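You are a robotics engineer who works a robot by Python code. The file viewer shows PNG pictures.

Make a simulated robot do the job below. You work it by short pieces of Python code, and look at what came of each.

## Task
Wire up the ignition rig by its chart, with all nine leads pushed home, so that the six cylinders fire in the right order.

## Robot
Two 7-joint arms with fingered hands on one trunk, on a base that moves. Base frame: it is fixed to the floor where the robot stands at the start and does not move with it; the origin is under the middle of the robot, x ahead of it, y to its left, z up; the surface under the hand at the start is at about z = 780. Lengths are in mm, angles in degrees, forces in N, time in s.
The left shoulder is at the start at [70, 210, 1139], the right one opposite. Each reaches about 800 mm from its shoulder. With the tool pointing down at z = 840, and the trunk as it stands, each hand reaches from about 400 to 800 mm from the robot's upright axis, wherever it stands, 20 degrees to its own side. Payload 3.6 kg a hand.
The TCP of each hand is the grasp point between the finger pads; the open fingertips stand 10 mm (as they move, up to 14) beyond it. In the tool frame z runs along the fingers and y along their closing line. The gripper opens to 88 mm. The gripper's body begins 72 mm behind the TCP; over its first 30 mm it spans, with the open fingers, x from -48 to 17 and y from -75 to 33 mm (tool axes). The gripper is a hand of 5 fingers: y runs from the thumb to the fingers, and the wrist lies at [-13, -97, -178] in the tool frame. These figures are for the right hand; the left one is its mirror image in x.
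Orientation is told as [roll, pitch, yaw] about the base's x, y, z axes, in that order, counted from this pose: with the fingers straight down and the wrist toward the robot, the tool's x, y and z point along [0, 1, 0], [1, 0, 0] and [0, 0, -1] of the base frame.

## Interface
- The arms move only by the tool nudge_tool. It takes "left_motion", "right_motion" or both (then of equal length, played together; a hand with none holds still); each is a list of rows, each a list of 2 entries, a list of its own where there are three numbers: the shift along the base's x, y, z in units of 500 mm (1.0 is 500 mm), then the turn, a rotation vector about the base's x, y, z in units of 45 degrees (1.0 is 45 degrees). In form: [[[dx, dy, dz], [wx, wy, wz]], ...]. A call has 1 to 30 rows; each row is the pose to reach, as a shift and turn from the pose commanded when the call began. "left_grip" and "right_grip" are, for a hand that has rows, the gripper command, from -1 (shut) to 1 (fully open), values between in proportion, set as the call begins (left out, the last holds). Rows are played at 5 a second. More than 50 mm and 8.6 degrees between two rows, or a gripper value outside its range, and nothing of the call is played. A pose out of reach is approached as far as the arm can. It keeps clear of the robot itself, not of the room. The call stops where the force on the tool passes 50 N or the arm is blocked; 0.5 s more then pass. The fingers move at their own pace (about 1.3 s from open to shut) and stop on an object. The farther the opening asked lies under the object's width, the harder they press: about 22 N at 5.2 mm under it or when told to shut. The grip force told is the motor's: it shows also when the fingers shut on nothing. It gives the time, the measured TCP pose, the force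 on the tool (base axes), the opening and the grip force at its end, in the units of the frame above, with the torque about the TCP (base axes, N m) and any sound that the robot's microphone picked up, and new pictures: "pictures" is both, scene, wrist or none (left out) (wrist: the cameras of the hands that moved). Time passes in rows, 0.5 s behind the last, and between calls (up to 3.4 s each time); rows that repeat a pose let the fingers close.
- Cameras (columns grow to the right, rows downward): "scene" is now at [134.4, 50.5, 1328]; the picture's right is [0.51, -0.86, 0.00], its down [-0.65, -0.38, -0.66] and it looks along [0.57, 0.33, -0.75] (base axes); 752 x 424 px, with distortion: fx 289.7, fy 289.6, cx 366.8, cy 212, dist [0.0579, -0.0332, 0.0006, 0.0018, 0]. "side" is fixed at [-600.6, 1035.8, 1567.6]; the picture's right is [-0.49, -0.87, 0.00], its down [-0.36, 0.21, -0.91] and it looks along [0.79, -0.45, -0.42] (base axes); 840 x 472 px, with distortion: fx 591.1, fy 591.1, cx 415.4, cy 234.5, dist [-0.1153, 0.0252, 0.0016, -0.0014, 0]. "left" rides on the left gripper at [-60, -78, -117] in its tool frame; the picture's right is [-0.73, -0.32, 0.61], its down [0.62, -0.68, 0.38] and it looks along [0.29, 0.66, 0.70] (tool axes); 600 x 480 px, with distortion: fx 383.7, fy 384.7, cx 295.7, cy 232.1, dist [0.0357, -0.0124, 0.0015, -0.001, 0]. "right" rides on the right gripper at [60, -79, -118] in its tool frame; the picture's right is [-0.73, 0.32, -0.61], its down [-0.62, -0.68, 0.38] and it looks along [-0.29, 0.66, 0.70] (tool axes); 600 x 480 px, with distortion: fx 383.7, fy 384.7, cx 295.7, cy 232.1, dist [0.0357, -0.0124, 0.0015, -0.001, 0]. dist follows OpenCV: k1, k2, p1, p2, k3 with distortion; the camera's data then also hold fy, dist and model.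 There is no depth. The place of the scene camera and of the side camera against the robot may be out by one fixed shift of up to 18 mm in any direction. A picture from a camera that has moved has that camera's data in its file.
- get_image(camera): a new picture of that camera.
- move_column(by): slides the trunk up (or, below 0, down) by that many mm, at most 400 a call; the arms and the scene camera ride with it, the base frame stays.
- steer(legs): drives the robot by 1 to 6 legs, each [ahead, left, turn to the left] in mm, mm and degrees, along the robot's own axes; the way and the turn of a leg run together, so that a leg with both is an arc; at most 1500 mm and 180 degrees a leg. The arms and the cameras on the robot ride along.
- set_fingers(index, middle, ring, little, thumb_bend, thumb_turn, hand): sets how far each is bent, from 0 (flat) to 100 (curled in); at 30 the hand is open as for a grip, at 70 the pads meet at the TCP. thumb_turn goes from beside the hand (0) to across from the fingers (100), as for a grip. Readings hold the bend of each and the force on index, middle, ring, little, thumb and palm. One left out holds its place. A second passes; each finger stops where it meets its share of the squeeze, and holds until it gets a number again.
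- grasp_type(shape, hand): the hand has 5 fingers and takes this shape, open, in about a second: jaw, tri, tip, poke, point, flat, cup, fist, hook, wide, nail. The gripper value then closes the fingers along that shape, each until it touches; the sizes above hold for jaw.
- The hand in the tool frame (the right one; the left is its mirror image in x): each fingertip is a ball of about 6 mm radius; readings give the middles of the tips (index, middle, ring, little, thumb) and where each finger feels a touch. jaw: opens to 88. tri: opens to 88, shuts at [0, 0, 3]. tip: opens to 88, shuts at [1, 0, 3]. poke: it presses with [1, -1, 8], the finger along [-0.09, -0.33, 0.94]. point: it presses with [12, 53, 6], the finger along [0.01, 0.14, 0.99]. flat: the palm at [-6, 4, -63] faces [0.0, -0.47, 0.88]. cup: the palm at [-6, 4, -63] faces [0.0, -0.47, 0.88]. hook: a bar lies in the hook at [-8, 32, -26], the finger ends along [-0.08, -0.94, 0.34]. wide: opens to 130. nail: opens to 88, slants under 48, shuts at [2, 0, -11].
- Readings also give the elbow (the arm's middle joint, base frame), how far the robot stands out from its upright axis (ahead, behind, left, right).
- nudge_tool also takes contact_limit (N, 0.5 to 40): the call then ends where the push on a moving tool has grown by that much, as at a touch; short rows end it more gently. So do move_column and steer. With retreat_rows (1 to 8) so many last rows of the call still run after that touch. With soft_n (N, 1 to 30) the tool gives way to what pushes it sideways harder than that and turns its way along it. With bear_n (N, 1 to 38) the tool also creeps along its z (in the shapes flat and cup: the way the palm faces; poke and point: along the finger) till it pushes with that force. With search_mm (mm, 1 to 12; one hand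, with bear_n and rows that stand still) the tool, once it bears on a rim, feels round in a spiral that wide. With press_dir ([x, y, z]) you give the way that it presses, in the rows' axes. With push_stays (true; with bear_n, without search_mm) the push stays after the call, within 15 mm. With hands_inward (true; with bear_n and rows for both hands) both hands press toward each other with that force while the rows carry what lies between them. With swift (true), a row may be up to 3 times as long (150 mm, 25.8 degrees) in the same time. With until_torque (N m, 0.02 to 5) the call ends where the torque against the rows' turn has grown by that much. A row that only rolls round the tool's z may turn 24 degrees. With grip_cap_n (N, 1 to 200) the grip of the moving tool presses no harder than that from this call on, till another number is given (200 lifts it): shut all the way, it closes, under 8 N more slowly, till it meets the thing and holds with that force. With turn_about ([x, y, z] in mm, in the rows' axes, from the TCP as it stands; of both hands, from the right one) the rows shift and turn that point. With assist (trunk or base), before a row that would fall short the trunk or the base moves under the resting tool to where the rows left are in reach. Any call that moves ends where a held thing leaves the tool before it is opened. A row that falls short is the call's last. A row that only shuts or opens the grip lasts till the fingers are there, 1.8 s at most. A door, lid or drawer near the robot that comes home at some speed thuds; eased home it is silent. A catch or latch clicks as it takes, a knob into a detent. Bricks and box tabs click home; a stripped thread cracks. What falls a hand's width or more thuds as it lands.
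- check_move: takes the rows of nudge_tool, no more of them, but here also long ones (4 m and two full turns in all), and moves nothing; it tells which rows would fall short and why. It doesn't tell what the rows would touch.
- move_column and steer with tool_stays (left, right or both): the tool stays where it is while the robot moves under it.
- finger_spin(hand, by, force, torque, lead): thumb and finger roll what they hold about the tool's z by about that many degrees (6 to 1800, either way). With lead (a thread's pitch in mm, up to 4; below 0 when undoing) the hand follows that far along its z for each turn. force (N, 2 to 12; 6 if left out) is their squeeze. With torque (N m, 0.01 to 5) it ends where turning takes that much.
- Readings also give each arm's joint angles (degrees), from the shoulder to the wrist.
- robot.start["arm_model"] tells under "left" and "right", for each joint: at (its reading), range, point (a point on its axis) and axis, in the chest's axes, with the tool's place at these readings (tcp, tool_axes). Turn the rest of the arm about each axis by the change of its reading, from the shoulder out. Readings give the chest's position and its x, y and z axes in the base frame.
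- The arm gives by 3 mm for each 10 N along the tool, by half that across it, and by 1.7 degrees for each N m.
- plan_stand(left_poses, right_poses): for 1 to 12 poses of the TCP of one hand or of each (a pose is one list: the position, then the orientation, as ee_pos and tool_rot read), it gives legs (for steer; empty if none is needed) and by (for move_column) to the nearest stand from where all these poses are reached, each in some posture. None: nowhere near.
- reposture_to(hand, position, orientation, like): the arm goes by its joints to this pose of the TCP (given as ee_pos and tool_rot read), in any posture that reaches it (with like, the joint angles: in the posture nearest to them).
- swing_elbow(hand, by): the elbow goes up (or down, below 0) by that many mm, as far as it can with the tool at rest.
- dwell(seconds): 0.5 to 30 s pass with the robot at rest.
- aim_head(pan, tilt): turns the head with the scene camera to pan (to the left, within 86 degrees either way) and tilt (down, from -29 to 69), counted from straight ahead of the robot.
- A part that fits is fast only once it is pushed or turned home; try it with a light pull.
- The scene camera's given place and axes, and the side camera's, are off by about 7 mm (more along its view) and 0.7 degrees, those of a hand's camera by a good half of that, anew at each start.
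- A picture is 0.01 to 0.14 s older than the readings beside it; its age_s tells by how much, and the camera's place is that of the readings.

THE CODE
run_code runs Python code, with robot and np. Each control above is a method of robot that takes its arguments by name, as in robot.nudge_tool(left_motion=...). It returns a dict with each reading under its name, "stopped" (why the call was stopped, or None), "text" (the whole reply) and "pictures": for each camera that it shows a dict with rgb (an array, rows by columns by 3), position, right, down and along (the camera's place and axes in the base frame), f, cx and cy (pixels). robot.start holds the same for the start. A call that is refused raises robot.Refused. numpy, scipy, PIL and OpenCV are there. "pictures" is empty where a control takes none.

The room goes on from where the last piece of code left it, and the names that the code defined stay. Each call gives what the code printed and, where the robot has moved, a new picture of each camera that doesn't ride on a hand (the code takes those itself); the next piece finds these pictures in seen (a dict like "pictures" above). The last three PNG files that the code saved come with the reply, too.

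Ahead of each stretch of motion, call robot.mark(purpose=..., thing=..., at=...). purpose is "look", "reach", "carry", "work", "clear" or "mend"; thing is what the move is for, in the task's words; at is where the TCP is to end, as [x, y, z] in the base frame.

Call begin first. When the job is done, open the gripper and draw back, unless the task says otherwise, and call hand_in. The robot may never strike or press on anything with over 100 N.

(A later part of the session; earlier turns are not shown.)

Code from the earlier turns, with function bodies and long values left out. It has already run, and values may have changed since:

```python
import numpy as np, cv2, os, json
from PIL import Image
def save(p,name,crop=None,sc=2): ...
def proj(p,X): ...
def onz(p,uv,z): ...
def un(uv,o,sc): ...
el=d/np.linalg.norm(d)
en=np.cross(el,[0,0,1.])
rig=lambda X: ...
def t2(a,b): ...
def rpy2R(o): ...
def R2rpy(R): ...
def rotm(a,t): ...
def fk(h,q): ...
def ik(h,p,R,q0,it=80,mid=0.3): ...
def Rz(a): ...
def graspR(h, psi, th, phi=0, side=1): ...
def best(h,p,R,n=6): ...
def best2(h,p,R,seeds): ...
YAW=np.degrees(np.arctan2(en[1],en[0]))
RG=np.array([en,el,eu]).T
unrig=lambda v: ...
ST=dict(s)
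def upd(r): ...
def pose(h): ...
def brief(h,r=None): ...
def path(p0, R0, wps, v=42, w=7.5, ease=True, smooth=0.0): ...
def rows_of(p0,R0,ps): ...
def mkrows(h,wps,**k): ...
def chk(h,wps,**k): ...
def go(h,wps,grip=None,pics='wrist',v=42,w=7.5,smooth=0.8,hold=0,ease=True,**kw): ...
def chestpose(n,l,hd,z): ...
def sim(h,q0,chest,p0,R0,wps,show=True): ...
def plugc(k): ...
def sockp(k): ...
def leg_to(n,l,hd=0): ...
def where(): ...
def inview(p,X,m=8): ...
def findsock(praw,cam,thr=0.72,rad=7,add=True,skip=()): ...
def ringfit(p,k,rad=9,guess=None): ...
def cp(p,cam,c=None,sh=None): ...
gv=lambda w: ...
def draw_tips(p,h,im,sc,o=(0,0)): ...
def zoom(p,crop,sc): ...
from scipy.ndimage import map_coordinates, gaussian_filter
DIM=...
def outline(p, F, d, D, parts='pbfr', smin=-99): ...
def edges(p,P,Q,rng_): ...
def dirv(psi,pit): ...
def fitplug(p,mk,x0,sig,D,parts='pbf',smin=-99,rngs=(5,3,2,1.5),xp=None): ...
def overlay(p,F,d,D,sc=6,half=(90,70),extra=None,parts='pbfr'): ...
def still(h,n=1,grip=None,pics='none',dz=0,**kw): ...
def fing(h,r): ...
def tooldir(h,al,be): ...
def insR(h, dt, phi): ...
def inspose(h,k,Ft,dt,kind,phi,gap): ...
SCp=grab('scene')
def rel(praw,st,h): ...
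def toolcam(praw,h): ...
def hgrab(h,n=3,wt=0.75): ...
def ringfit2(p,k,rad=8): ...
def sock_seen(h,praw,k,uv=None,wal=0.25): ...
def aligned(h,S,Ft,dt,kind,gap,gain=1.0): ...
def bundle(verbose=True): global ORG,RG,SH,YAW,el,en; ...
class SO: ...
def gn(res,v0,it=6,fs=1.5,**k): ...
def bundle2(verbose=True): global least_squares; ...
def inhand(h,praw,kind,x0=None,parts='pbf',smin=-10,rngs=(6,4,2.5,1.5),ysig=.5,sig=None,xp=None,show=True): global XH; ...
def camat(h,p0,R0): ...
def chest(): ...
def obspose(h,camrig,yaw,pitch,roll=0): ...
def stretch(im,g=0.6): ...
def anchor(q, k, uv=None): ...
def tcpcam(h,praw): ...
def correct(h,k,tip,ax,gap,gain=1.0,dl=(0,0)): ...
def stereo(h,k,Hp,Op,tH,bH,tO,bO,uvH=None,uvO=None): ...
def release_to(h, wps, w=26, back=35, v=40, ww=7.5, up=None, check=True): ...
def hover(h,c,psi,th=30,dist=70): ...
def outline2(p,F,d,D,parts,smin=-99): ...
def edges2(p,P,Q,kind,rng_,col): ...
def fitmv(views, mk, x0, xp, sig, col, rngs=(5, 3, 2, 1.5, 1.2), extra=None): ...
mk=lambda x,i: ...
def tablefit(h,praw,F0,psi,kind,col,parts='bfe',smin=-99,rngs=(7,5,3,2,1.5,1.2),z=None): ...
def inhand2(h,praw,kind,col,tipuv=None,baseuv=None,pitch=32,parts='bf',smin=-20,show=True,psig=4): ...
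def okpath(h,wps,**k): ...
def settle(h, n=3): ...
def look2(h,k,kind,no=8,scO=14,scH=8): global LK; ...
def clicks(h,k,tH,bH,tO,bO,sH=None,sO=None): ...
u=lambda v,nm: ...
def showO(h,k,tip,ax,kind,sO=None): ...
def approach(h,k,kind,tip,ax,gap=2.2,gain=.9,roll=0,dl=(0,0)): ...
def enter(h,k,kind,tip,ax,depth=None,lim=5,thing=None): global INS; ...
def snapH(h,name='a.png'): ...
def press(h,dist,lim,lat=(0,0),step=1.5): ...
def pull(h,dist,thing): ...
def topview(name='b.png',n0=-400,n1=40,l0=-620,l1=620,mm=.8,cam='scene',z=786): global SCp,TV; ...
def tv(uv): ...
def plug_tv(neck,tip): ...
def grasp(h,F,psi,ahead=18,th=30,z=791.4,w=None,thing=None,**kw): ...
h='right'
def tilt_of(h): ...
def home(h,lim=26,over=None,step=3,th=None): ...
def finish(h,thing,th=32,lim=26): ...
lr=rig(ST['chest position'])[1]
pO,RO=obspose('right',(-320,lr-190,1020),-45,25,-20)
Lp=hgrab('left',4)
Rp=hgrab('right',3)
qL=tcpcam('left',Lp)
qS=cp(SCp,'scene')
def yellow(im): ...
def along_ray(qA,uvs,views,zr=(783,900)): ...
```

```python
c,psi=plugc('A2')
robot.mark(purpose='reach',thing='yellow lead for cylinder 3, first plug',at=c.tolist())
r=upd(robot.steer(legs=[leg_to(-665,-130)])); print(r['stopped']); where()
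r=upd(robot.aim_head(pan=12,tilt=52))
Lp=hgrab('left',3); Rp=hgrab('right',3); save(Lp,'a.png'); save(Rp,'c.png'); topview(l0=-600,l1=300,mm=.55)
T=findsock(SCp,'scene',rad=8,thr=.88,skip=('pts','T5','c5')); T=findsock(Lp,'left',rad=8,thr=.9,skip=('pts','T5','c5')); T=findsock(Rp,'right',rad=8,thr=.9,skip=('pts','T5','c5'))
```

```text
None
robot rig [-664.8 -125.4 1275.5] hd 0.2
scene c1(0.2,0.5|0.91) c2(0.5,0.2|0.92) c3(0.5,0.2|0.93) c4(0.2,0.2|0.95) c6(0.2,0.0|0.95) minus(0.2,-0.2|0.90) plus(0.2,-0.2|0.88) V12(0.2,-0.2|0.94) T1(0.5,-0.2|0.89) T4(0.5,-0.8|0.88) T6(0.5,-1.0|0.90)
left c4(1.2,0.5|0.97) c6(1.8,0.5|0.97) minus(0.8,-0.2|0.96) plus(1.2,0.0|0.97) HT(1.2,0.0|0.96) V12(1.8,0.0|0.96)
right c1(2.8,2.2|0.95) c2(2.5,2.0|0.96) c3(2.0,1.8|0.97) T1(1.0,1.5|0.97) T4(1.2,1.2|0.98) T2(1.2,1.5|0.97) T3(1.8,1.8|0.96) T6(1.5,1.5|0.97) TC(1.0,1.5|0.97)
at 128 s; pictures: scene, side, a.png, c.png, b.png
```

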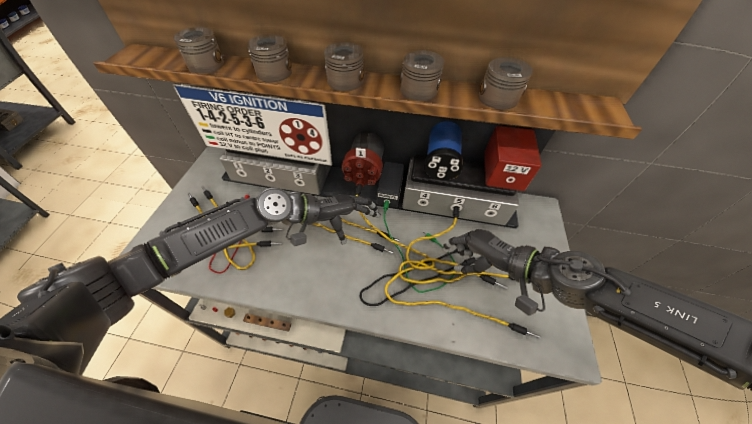

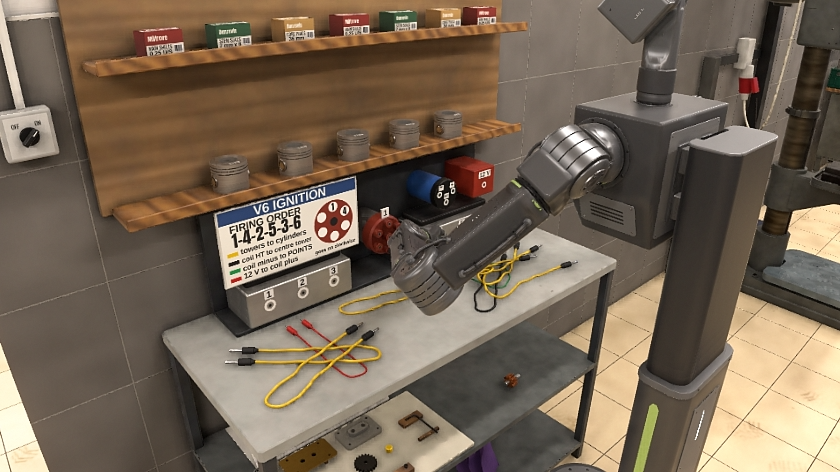

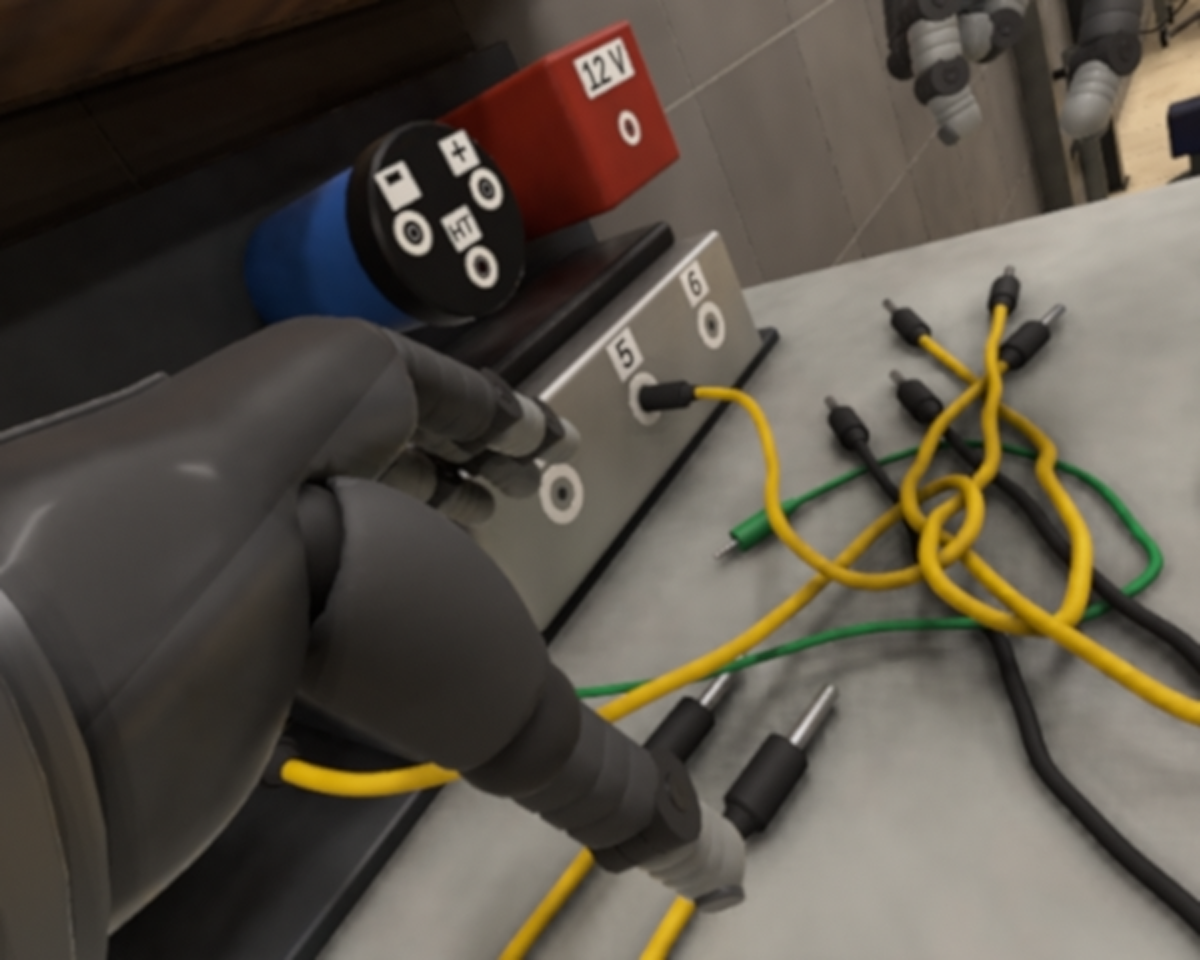

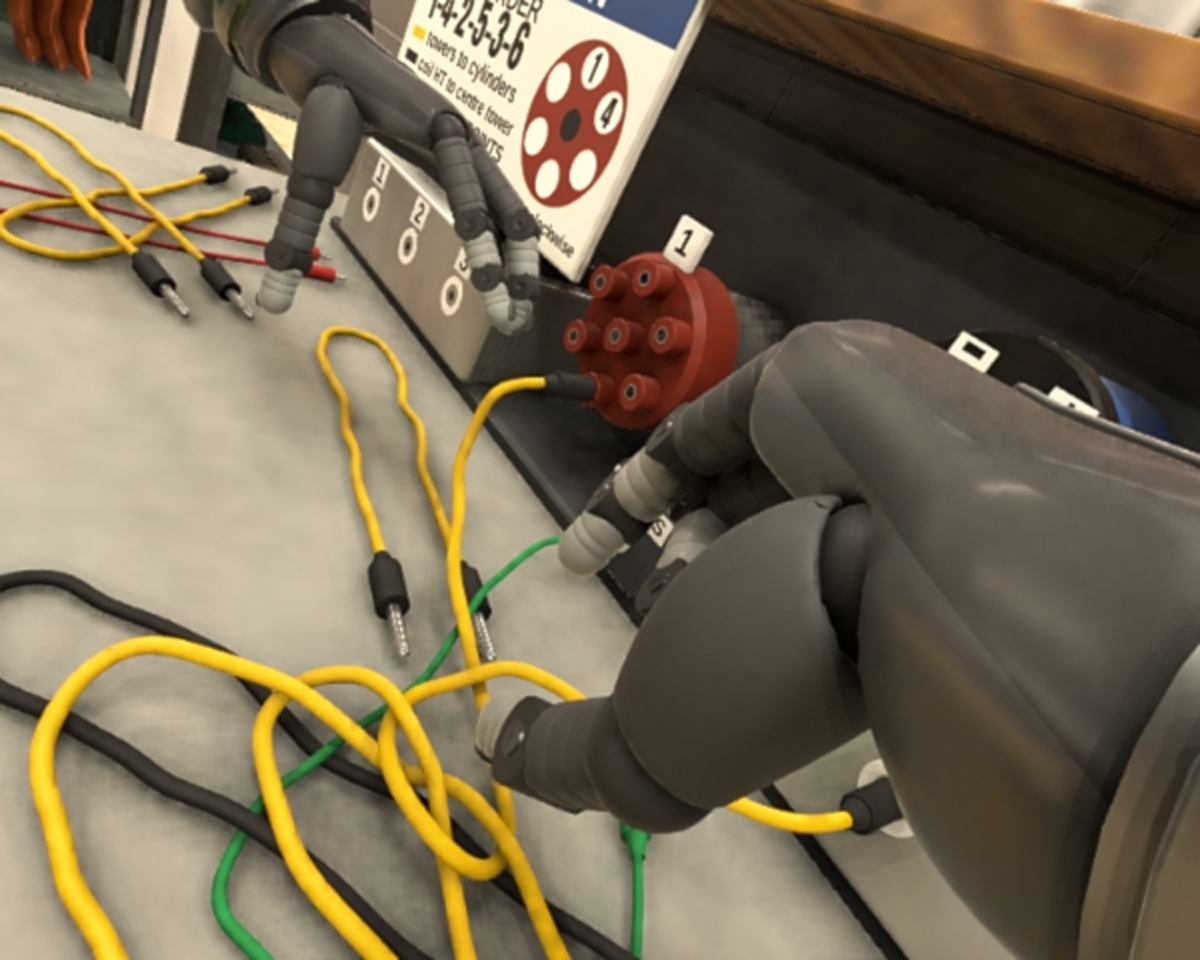

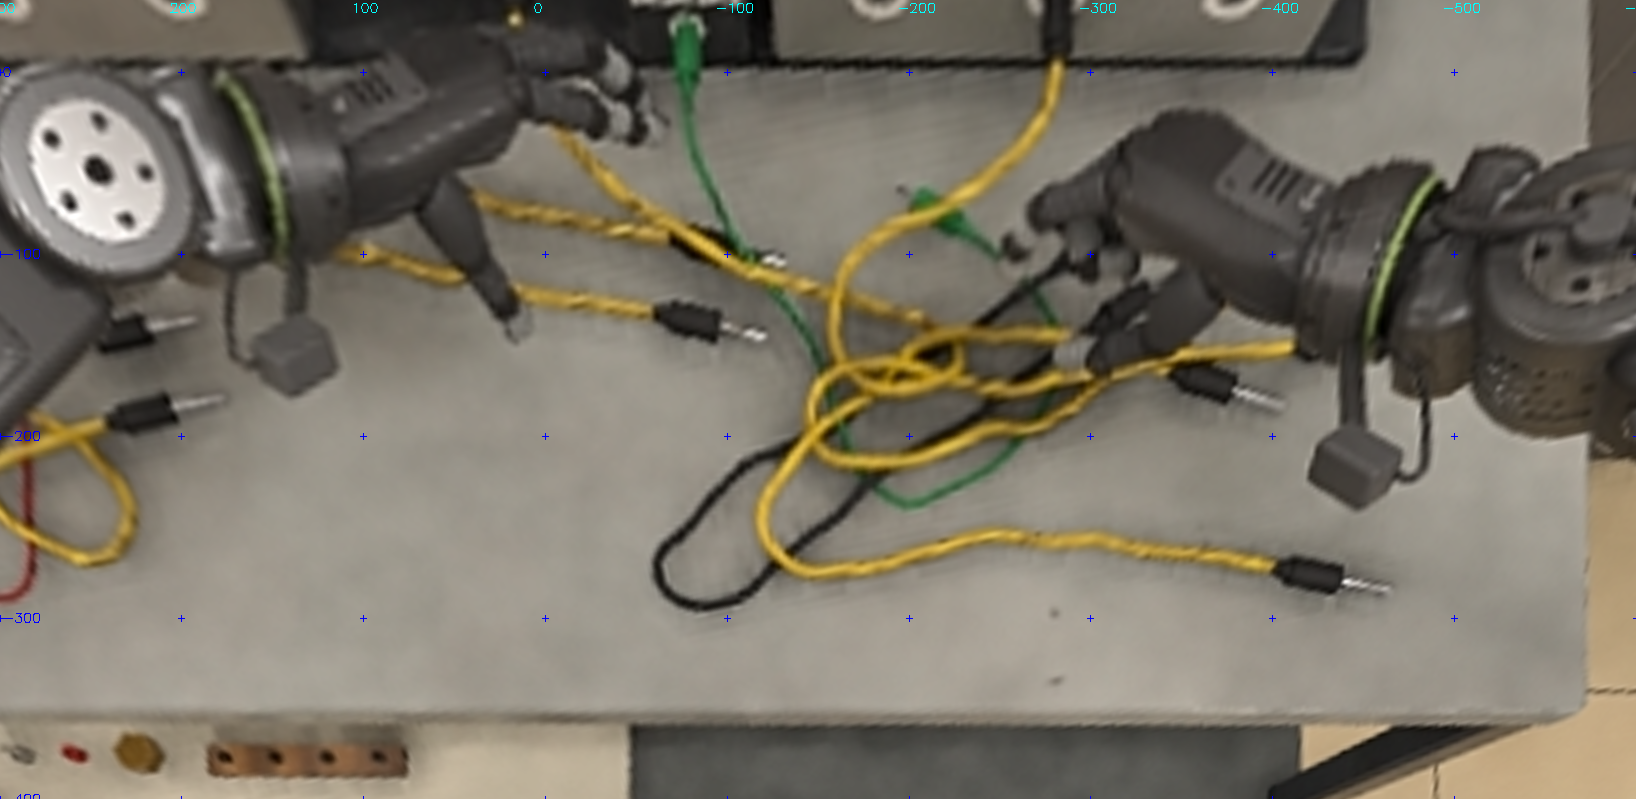

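```python
bundle2()
qL=tcpcam('left',Lp); qR=tcpcam('right',Rp); qS=cp(SCp,'scene')
along_ray(qR,[un(v,(0,0),2) for v in ((500,390),(472,428),(460,480),(455,540),(458,590),(468,640),(480,690))],[qS,qL])
c,psi=plugc('A2'); D=DIM['HT']; F0=c+14*dirv(psi,0)
mk=lambda x,i:(x[:3],dirv(x[3],x[4]),D); xp=np.array([F0[0],F0[1],787,psi,-2])
x,rms,sd=fitmv([(qR,'bfe',-99,1),(qL,'bfe',-99,1)],mk,xp,xp,[4,4,2,5,3],'k',rngs=(7,5,3,2,1.5,1.2)); print(x,rig(x[:3]),rms,sd)
Image.fromarray(np.hstack([overlay(qR,*mk(x,0),sc=4),overlay(qL,*mk(x,0),sc=4)])).save('a.png')
```

```text
rms 0.42 yaw 11.55 ORG [656.5 391.9   0. ] SH [ -2.3 -10.8   0.2] sd TC [0.4 0.4 0.5]
scene [5.3, 2.41, -7.0, 0.8, -0.79, -0.16] sd [3.09, 4.15, 4.44, 0.16, 0.12, 0.1]
side [6.0, 7.99, -0.05, -0.15, -0.04, 0.18] sd [4.07, 4.09, 2.52, 0.19, 0.18, 0.16]
left [1.16, 0.29, -8.99, 0.01, 0.22, -0.12] sd [0.75, 0.74, 0.7, 0.09, 0.09, 0.08]
right [2.36, -2.84, -2.46, 0.09, -0.38, 0.34] sd [0.45, 0.49, 0.51, 0.08, 0.07, 0.07]
pose resid [0.2 0.  0.4 0.3 0.1 0.1 0.3 0.7 0.5 0.3 0.4 0.3 0.2 0.2 0.1 0.  0.1 0.2] [0.1 0.1 0.9 0.4 0.4 0.3 1.3 1.2 1.  0.3 0.7 0.8 0.8 0.4 0.2 0.1 0.3 1.4]
{'c1': [0.0, 359.8, 837.7], 'c2': [-0.0, 269.8, 837.6], 'c3': [0.0, 180.1, 837.7], 'c4': [-0.1, -179.9, 837.6], 'c5': [0.0, -270.0, 837.7], 'c6': [0.0, -360.1, 837.6], 'pts': [0.2, -80.0, 815.8], 'minus': [0.1, -178.9, 979.2], 'plus': [0.1, -231.1, 979.3], 'HT': [0.1, -205.0, 951.3], 'V12': [0.0, -360.2, 967.4], 'T1': [-0.0, -0.0, 942.2], 'T4': [0.0, -32.8, 923.3], 'T2': [-0.0, -32.9, 885.3], 'T5': [-0.0, 0.0, 866.3], 'T3': [0.0, 33.0, 885.3], 'T6': [-0.0, 32.9, 923.3], 'TC': [0.0, 0.0, 904.3]}
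z [('A1', (788.0), (786.0)), ('A2', (787.0), (785.0)), ('B1', (789.0), (782.0)), ('B2', (789.0), (784.0)), ('G1', (787.0), (783.0)), ('G2', (786.0), (784.0)), ('K1', (788.0), (787.0)), ('K2', (785.0), (789.0))]
[250. 195.] [([-65.0, -4.0, 860.0], 1.14)]
[236. 214.] []
[230. 240.] [([-109.0, -60.0, 838.0], 1.48)]
[227. 270.] [([-120.0, -89.0, 824.0], 1.84), ([-151.0, -126.0, 856.0], 1.48)]
[229. 295.] [([-126.0, -113.0, 815.0], 1.74), ([-147.0, -136.0, 839.0], 1.53), ([-190.0, -182.0, 885.0], 1.45)]
[234. 320.] [([-127.0, -134.0, 806.0], 1.61), ([-142.0, -149.0, 824.0], 1.58), ([-188.0, -194.0, 876.0], 1.5)]
[240. 345.] [([-130.0, -156.0, 800.0], 1.69), ([-136.0, -162.0, 808.0], 1.81), ([-186.0, -205.0, 868.0], 1.48)]
[538.1 271.9 787.  -91.6   0.9] [-140.1  -93.9  787. ] 0.3059383822196597 [0.2 0.1 0.3 0.9 1.3]
at 128 s; pictures: a.png
```

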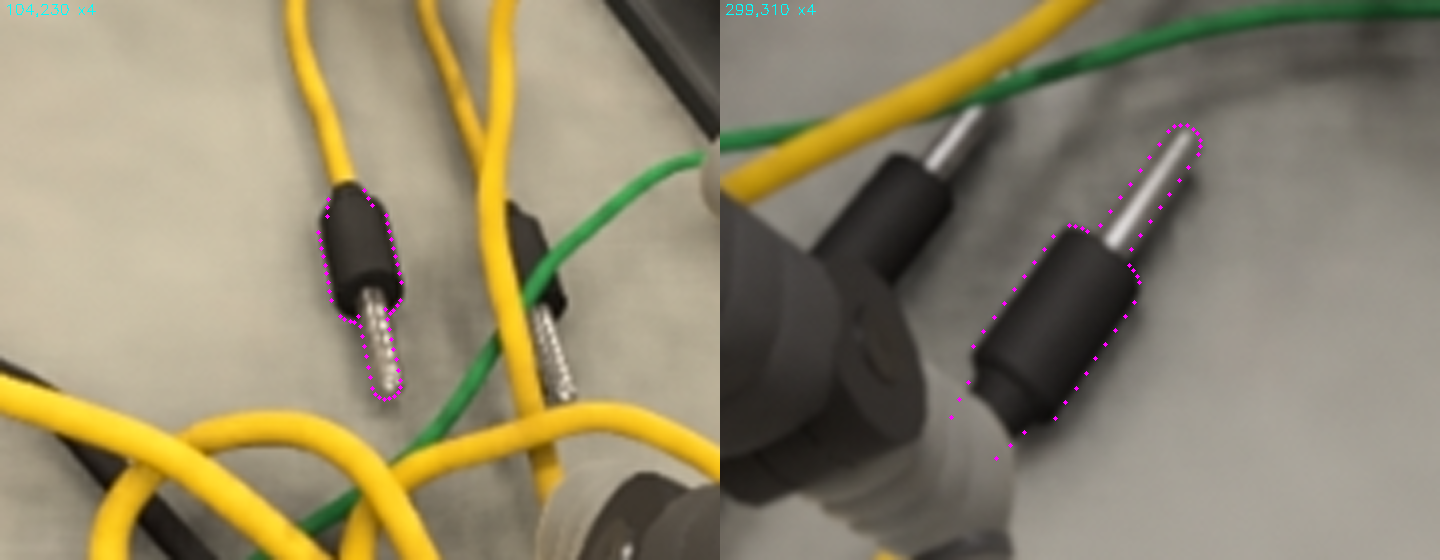

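```python
def grasp(h,F,psi,ahead=18,th=30,z=791.3,w=None,thing=None,via=None,v=26,ww=6):
    d=dirv(psi,0); R=graspR(h,psi,th); tg=F-ahead*d-R@np.array([.4 if h=='right' else -.4,.3,3.]); tg[2]=z
    if thing: robot.mark(purpose='reach',thing=thing,at=tg.tolist())
    p0,R0=pose(h); wps=[(tg+[0,0,24]-6*d,R)] if via is None else [(tg+o[0]*d+o[1]*R[:,1]+[0,0,o[2]],R) for o in via]
    ps=path(p0,R0,wps+[(tg+[0,0,4],R)],v=v,w=ww,smooth=.6)+[(tg+[0,0,1.5],R),(tg,R),(tg,R)]
    a={h+'_motion':rows_of(p0,R0,ps)}; ck=robot.check_move(**a)['text']
    if not ck.startswith('every row'): print(ck); return None
    if w: a[h+'_grip']=gv(w)
    r=upd(robot.nudge_tool(**a)); brief(h); fing(h,r); e=tg-pose(h)[0]; print('err',e); global GERR; GERR=e
    return tg
def shut(h,n=5):
    dz=float(np.clip(GERR[2],-2,2)) if abs(GERR[2])>.7 else 0
    if ST[h+'_wrist_force'][2]>2.5: dz=.3*(ST[h+'_wrist_force'][2]-1)
    r=still(h,n,grip=-1,dz=dz); fing(h,r)
h='left'; F=x[:3]; psi=x[3]
robot.mark(purpose='reach',thing='yellow lead for cylinder 3, first plug',at=F.tolist())
r=upd(robot.grasp_type(shape='tip',hand='left'))
tg=grasp(h,F,psi,w=27,via=[(-18,-55,60),(-6,-38,24),(-2,-6,19),(0,0,12)],v=22)
Lp=hgrab('left',2); Rp=hgrab('right',2); q=tcpcam('left',Lp); Image.fromarray(overlay(q,F,dirv(psi,0),DIM['HT'],half=(110,80))).save('a.png'); save(Rp,'b.png',(100,130,340,360),5)
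```

```text
t 132.5 stop None | left [538.7, 289.6, 790.7] [-30.0, 0.1, -1.7] F [-0.1, 0.5, 0.2] T [-0.01, -0.04, 0.02] w 26.8 g 0.0 q [ 29.  26. -55.  74.  53. -30.  25.]
tips [0.3, 20.3, 3.9] [-0.1, -19.8, 2.3] ff [0.0, 0.0, 0.0, 0.0, 0.0, 0.1] touch None []
err [-0.4  2.1  0.6]
at 132 s; pictures: scene, side, a.png, b.png
```

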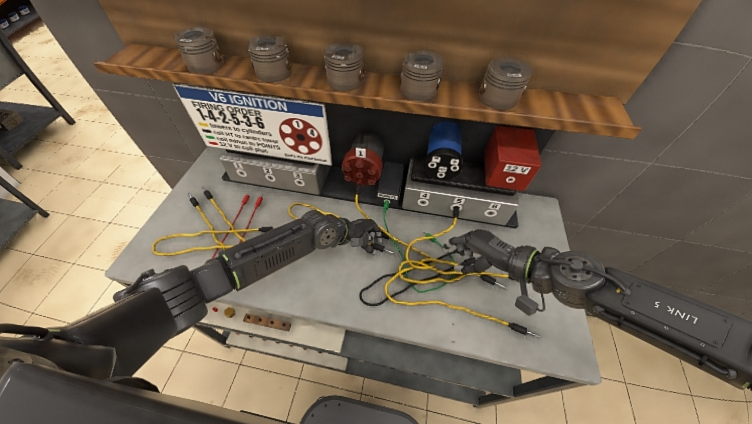

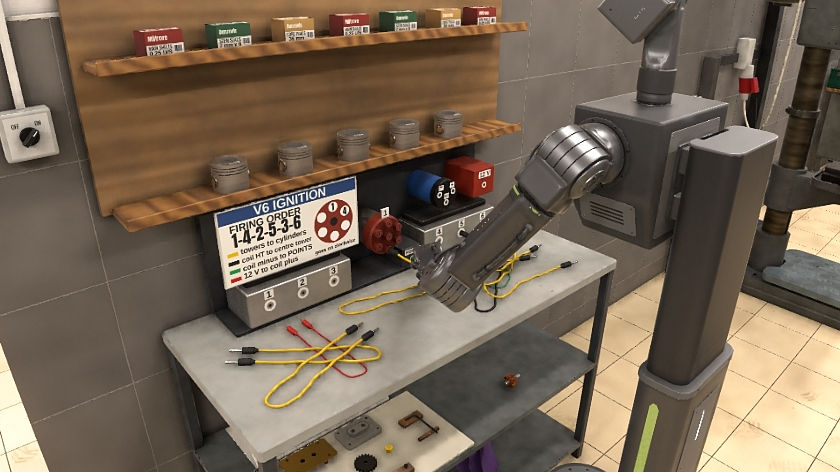

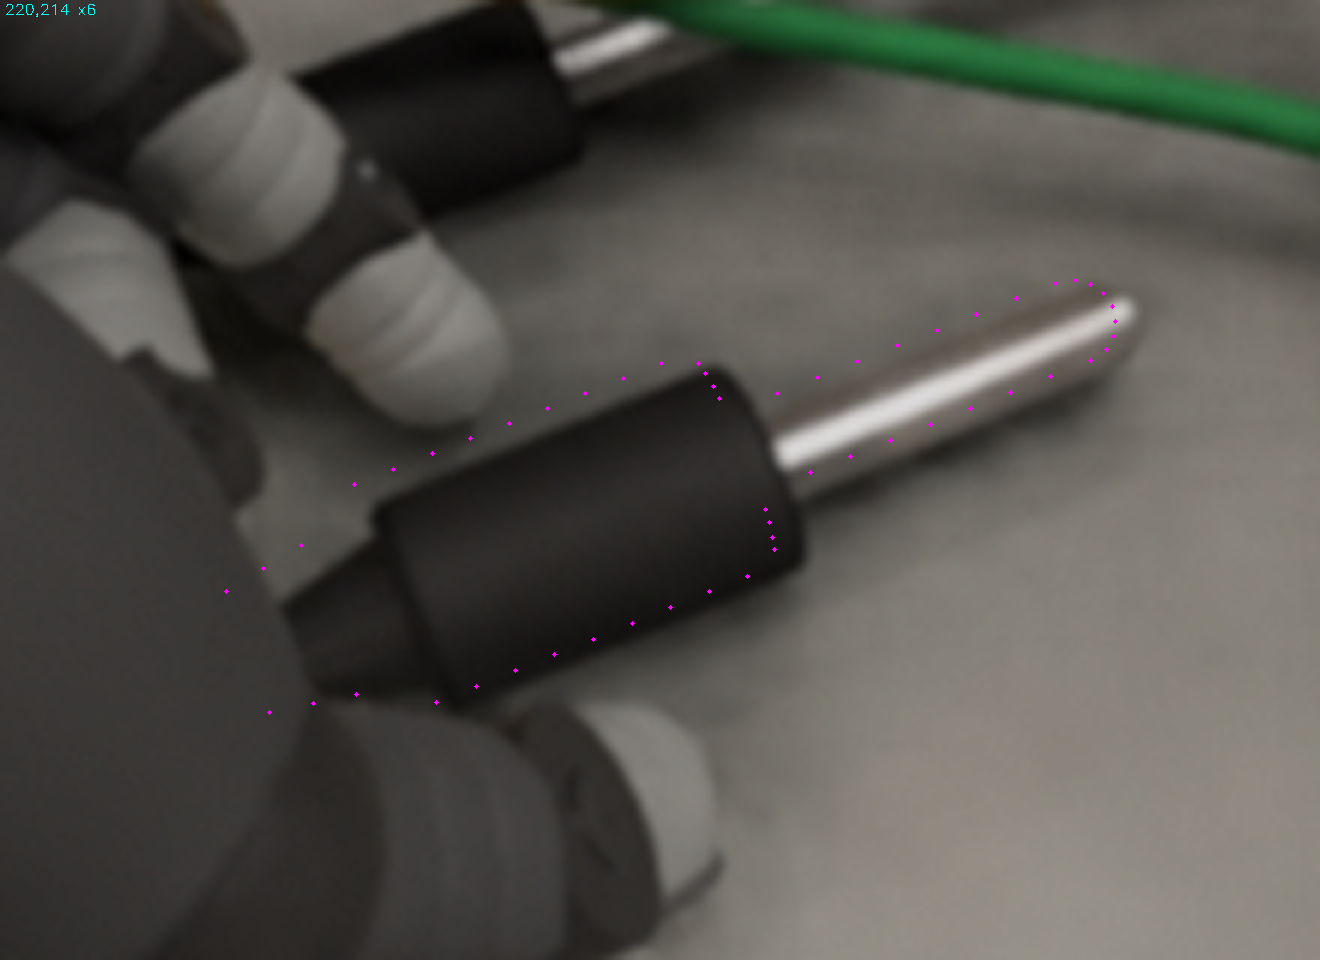

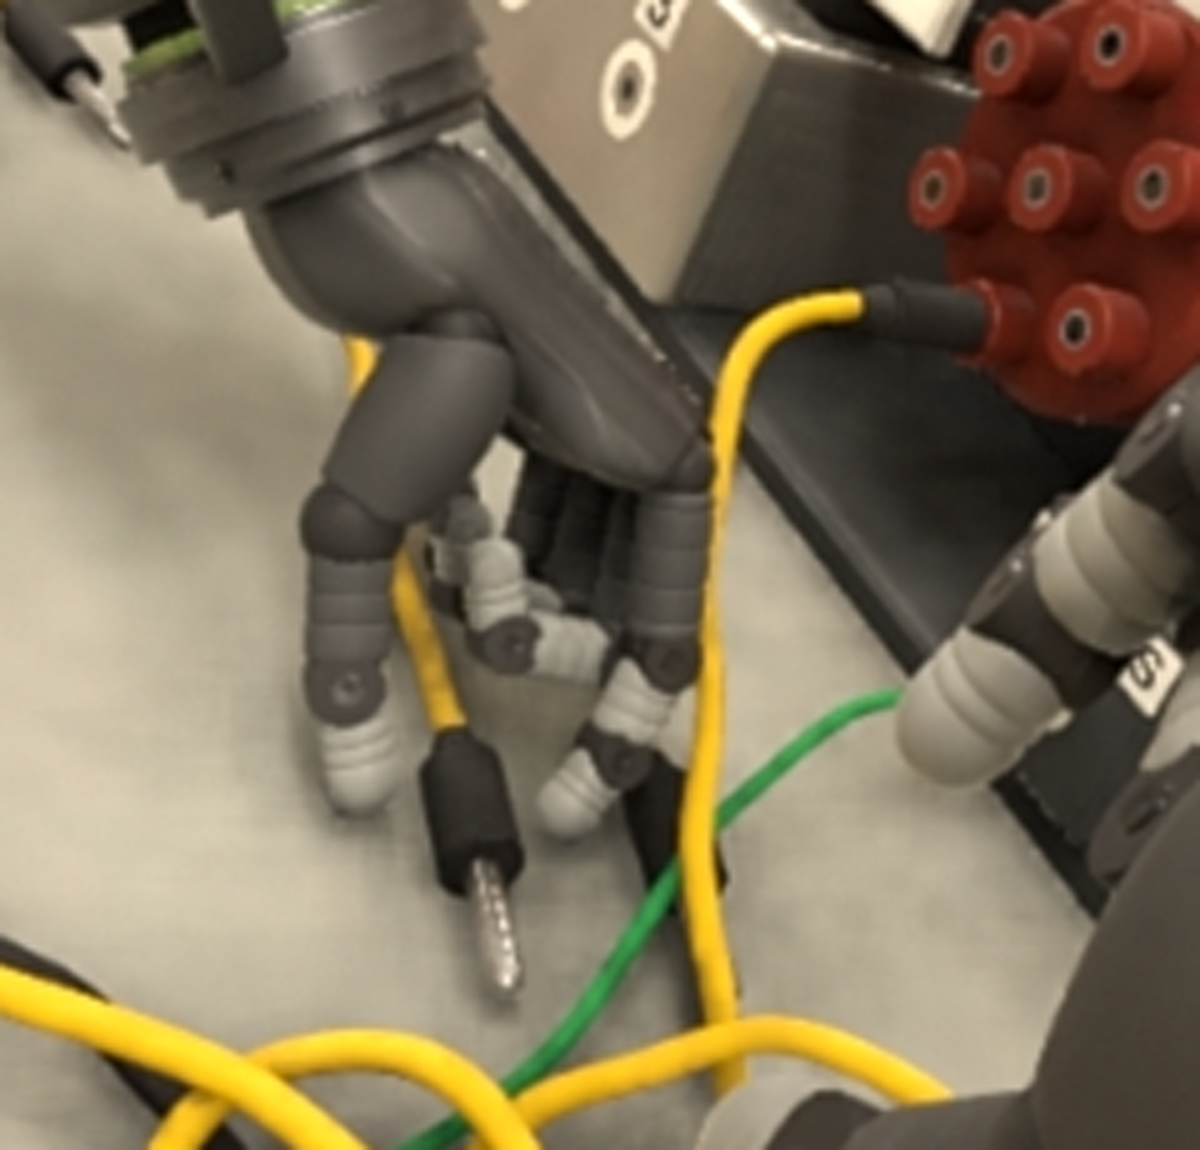

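```python
shut(h)
Lp=settle('left'); Ft,dt,im=inhand2('left',Lp,'HT','k',parts='bfe',smin=-10,psig=1.2); Image.fromarray(im).save('a.png')
p0,R0=pose(h)
for phi in (20,35):
    pp,Ri=inspose(h,'c3',Ft,dt,'HT',phi,9); pe,_=inspose(h,'c3',Ft,dt,'HT',phi,-50)
    wps=[(p0+[0,0,22]-12*en+8*el,R0),(unrig([-180,10,840]),graspR(h,YAW-80,30,-5)),(pp-70*en-20*el+[0,0,10],graspR(h,YAW-12,31,-phi)),(pp-20*en,Ri),(pp,Ri)]
    print(phi,okpath(h,wps+[(pe,Ri)])); sim(h,ST[h+'_joint angles'],chest(),p0,R0,[(pp,Ri),(pe,Ri)])
```

```text
t 134.5 stop None | left [538.6, 289.6, 790.9] [-30.0, 0.1, -1.7] F [0.2, -0.2, 1.0] T [0.03, 0.02, 0.0] w 3.0 g 21.8 q [ 29.  26. -55.  74.  53. -30.  25.]
tips [-1.1, 8.4, 4.2] [0.2, -11.7, 3.6] ff [22.4, 0.0, 0.0, 0.1, 22.6, 0.0] touch [[-0.8, 6.7, 4.2], None, None, None, [-0.7, -9.1, 3.5]] []
in hand: ahead,y,up,pitch,yaw [17.3 -2.6 -1.  31.9  4.2] rms 0.22 sd [0.3 0.8 1.1 1.2 3.2] tip [-40.    0.9  28.4]
20 (18, 'every row is in reach')
[-57.9 183.7 839.5] err 0.0 worst 0.0 margin 14 [ 20.   8.   2.  76. -10. -67. 100.] elbow [ 201.  253. -274.]
[  1.1 183.7 839.5] err 0.0 worst 0.0 margin 21 [ 34.   6.   4.  55. -14. -60. 100.] elbow [ 263.  243. -236.]
35 (19, 'every row is in reach')
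[-57.9 184.  838.5] err 0.0 worst 0.0 margin 17 [ 22.  25. -14.  74.  21. -64. 112.] elbow [ 201.  333. -248.]
[  1.1 184.  838.5] err 0.0 worst 0.0 margin 23 [ 36.  20. -15.  52.  20. -58. 107.] elbow [ 264.  305. -217.]
at 135 s; pictures: scene, side, a.png
```

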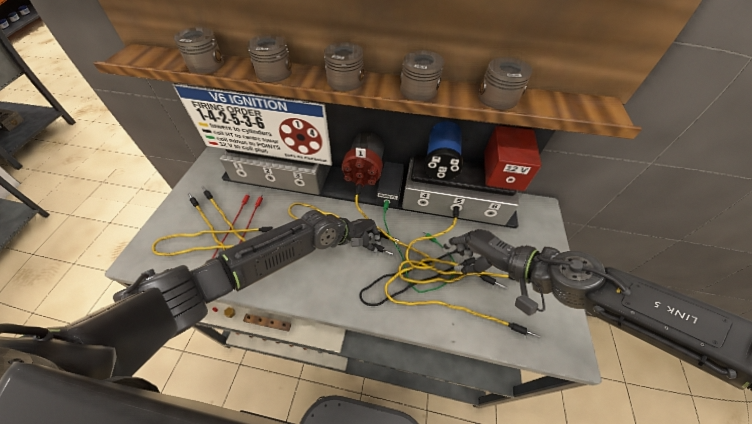

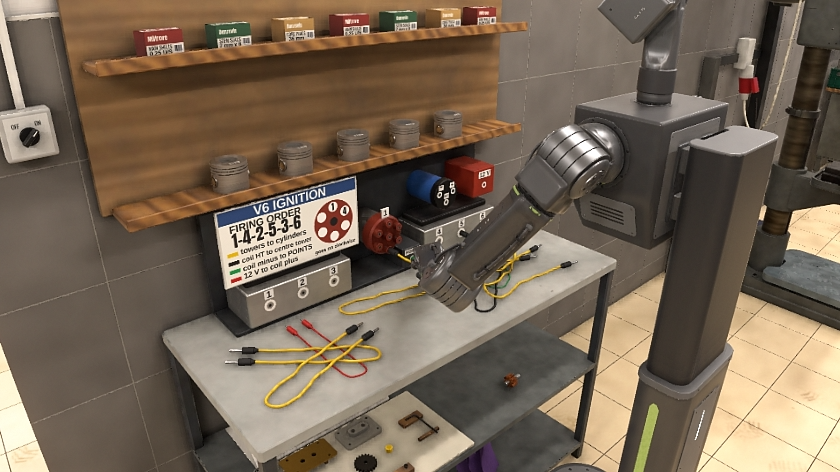

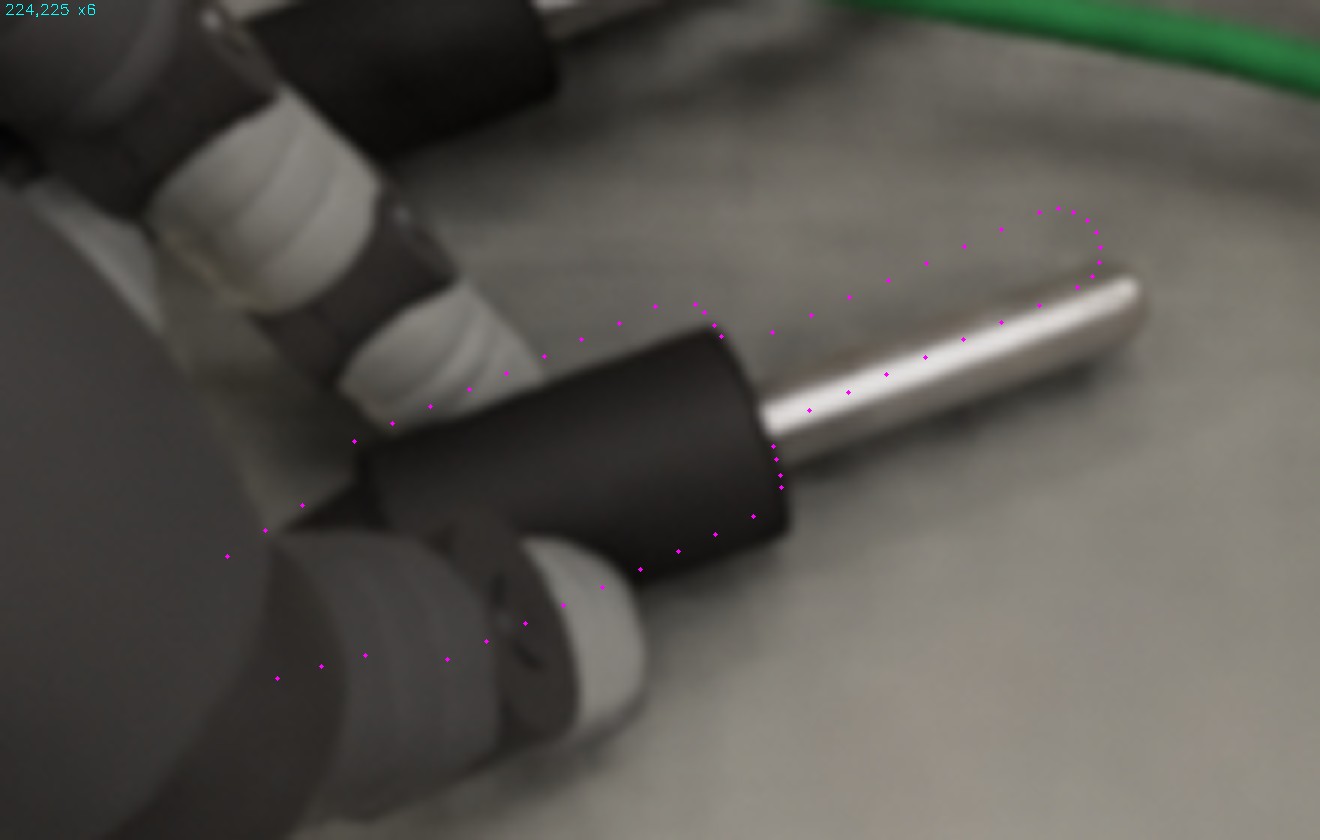

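```python
def inhand2(h,praw,kind,col,tipuv=None,pitch=32,parts='bfe',smin=-10,show=True,psig=4,ahead=18):
    q=toolcam(praw,h); D=DIM[kind]; sx=1 if h=='right' else -1; m=np.array([.5*sx,0,2.6])
    def mk(x,i=0):
        d=tooldir(h,x[3],x[4]); up=np.cross([0,1.,0],d); up*=-np.sign(up[2])/np.linalg.norm(up)
        return m+x[0]*d+np.array([0,x[1],0])+x[2]*up,d,D
    xp=np.array([ahead,0,-1.2,pitch,0.]); sig=np.array([6,1.5,1.2,psig,8]); ex=None
    if tipuv is not None:
        ex=lambda x:(proj(q,mk(x)[0]+D['lp']*mk(x)[1])[0]-tipuv)/.7
        base=gn(lambda x:np.r_[ex(x),(x-xp)/sig],xp,it=7).x
        starts=[gn(lambda x:np.r_[ex(x),(x-xp)/sig,(x[1]-y)/.1],base,it=4).x for y in (-2.5,0,2.5)]
    else: starts=[xp+[a,y,0,0,w] for a in (-2,2) for y in (-2.5,0,2.5) for w in (-5,3)]
    best=None
    for x0 in starts:
        x,rms,sd=fitmv([(q,parts,smin,1)],mk,x0,xp,sig,col,(5,3,1.5,1.2),ex)
        P,Q,kd=outline2(q,*mk(x),parts,smin); e,n,wt=edges2(q,P,Q,kd,1.5,col); sc=(wt*np.exp(-.5*(((proj(q,P)-e)*n).sum(1)/.6)**2)).sum()
        if best is None or sc>best[0]: best=(sc,x,rms,sd)
    sc,x,rms,sd=best; F,d,_=mk(x)
    if show: print('in hand: ahead,y,up,pitch,yaw',x,'score %.1f rms %.2f'%(sc,rms),'sd',sd,'tip',F+D['lp']*d)
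    return F,d,overlay(q,F,d,D,half=(110,70),sc=5)
Ft,dt,im=inhand2('left',Lp,'HT','k',psig=1.2); Image.fromarray(im).save('a.png')
def carry(h,k,kind,Ft,dt,phi,via,thing,gap=9,v=32,w=7,look=True):
    p0,R0=pose(h); pp,Ri=inspose(h,k,Ft,dt,kind,phi,gap); wps=via(p0,R0,pp,Ri)+[(pp-20*en,Ri),(pp,Ri)]
    n,t=okpath(h,wps+[(pp+(gap+DIM[kind]['lp']+12)*en,Ri)],v=v,w=w)
    if not t.startswith('every'): print(n,t); return None,None
    robot.mark(purpose='carry',thing=thing,at=pp.tolist())
    r=go(h,wps,v=v,w=w,hold=1,pics='none'); fing(h,r); return look2(h,k,kind)
Hp,Op=carry(h,'c3','HT',Ft,dt,30,lambda p0,R0,pp,Ri:[(p0+[0,0,20]-14*en+10*el,R0),(unrig([-180,10,835]),graspR(h,YAW-80,30,-5)),(pp-70*en-20*el+[0,0,5],graspR(h,YAW-12,31,-30))],'yellow lead to cylinder 3')
```

```text
in hand: ahead,y,up,pitch,yaw [18.3 -2.  -4.  32.3 -1.3] score 23.3 rms 0.23 sd [0.2 0.5 0.8 1.1 1. ] tip [-39.1  -3.1  31.8]
t 138.9 stop None | left [560.8, 562.2, 842.7] [-31.4, 29.8, 103.1] F [0.3, -0.7, -0.4] T [-0.03, -0.02, -0.01] w 2.5 g 22.4 q [ 22.  20. -11.  76.   9. -72. 116.]
tips [-1.1, 8.4, 4.2] [0.2, -11.7, 3.6] ff [21.8, 0.0, 0.0, 0.1, 22.0, 0.0] touch [[-0.4, 6.0, 3.9], None, None, None, [-0.2, -9.3, 2.8]] []
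at 140 s; pictures: scene, side, a.png, H.png, O.png
```

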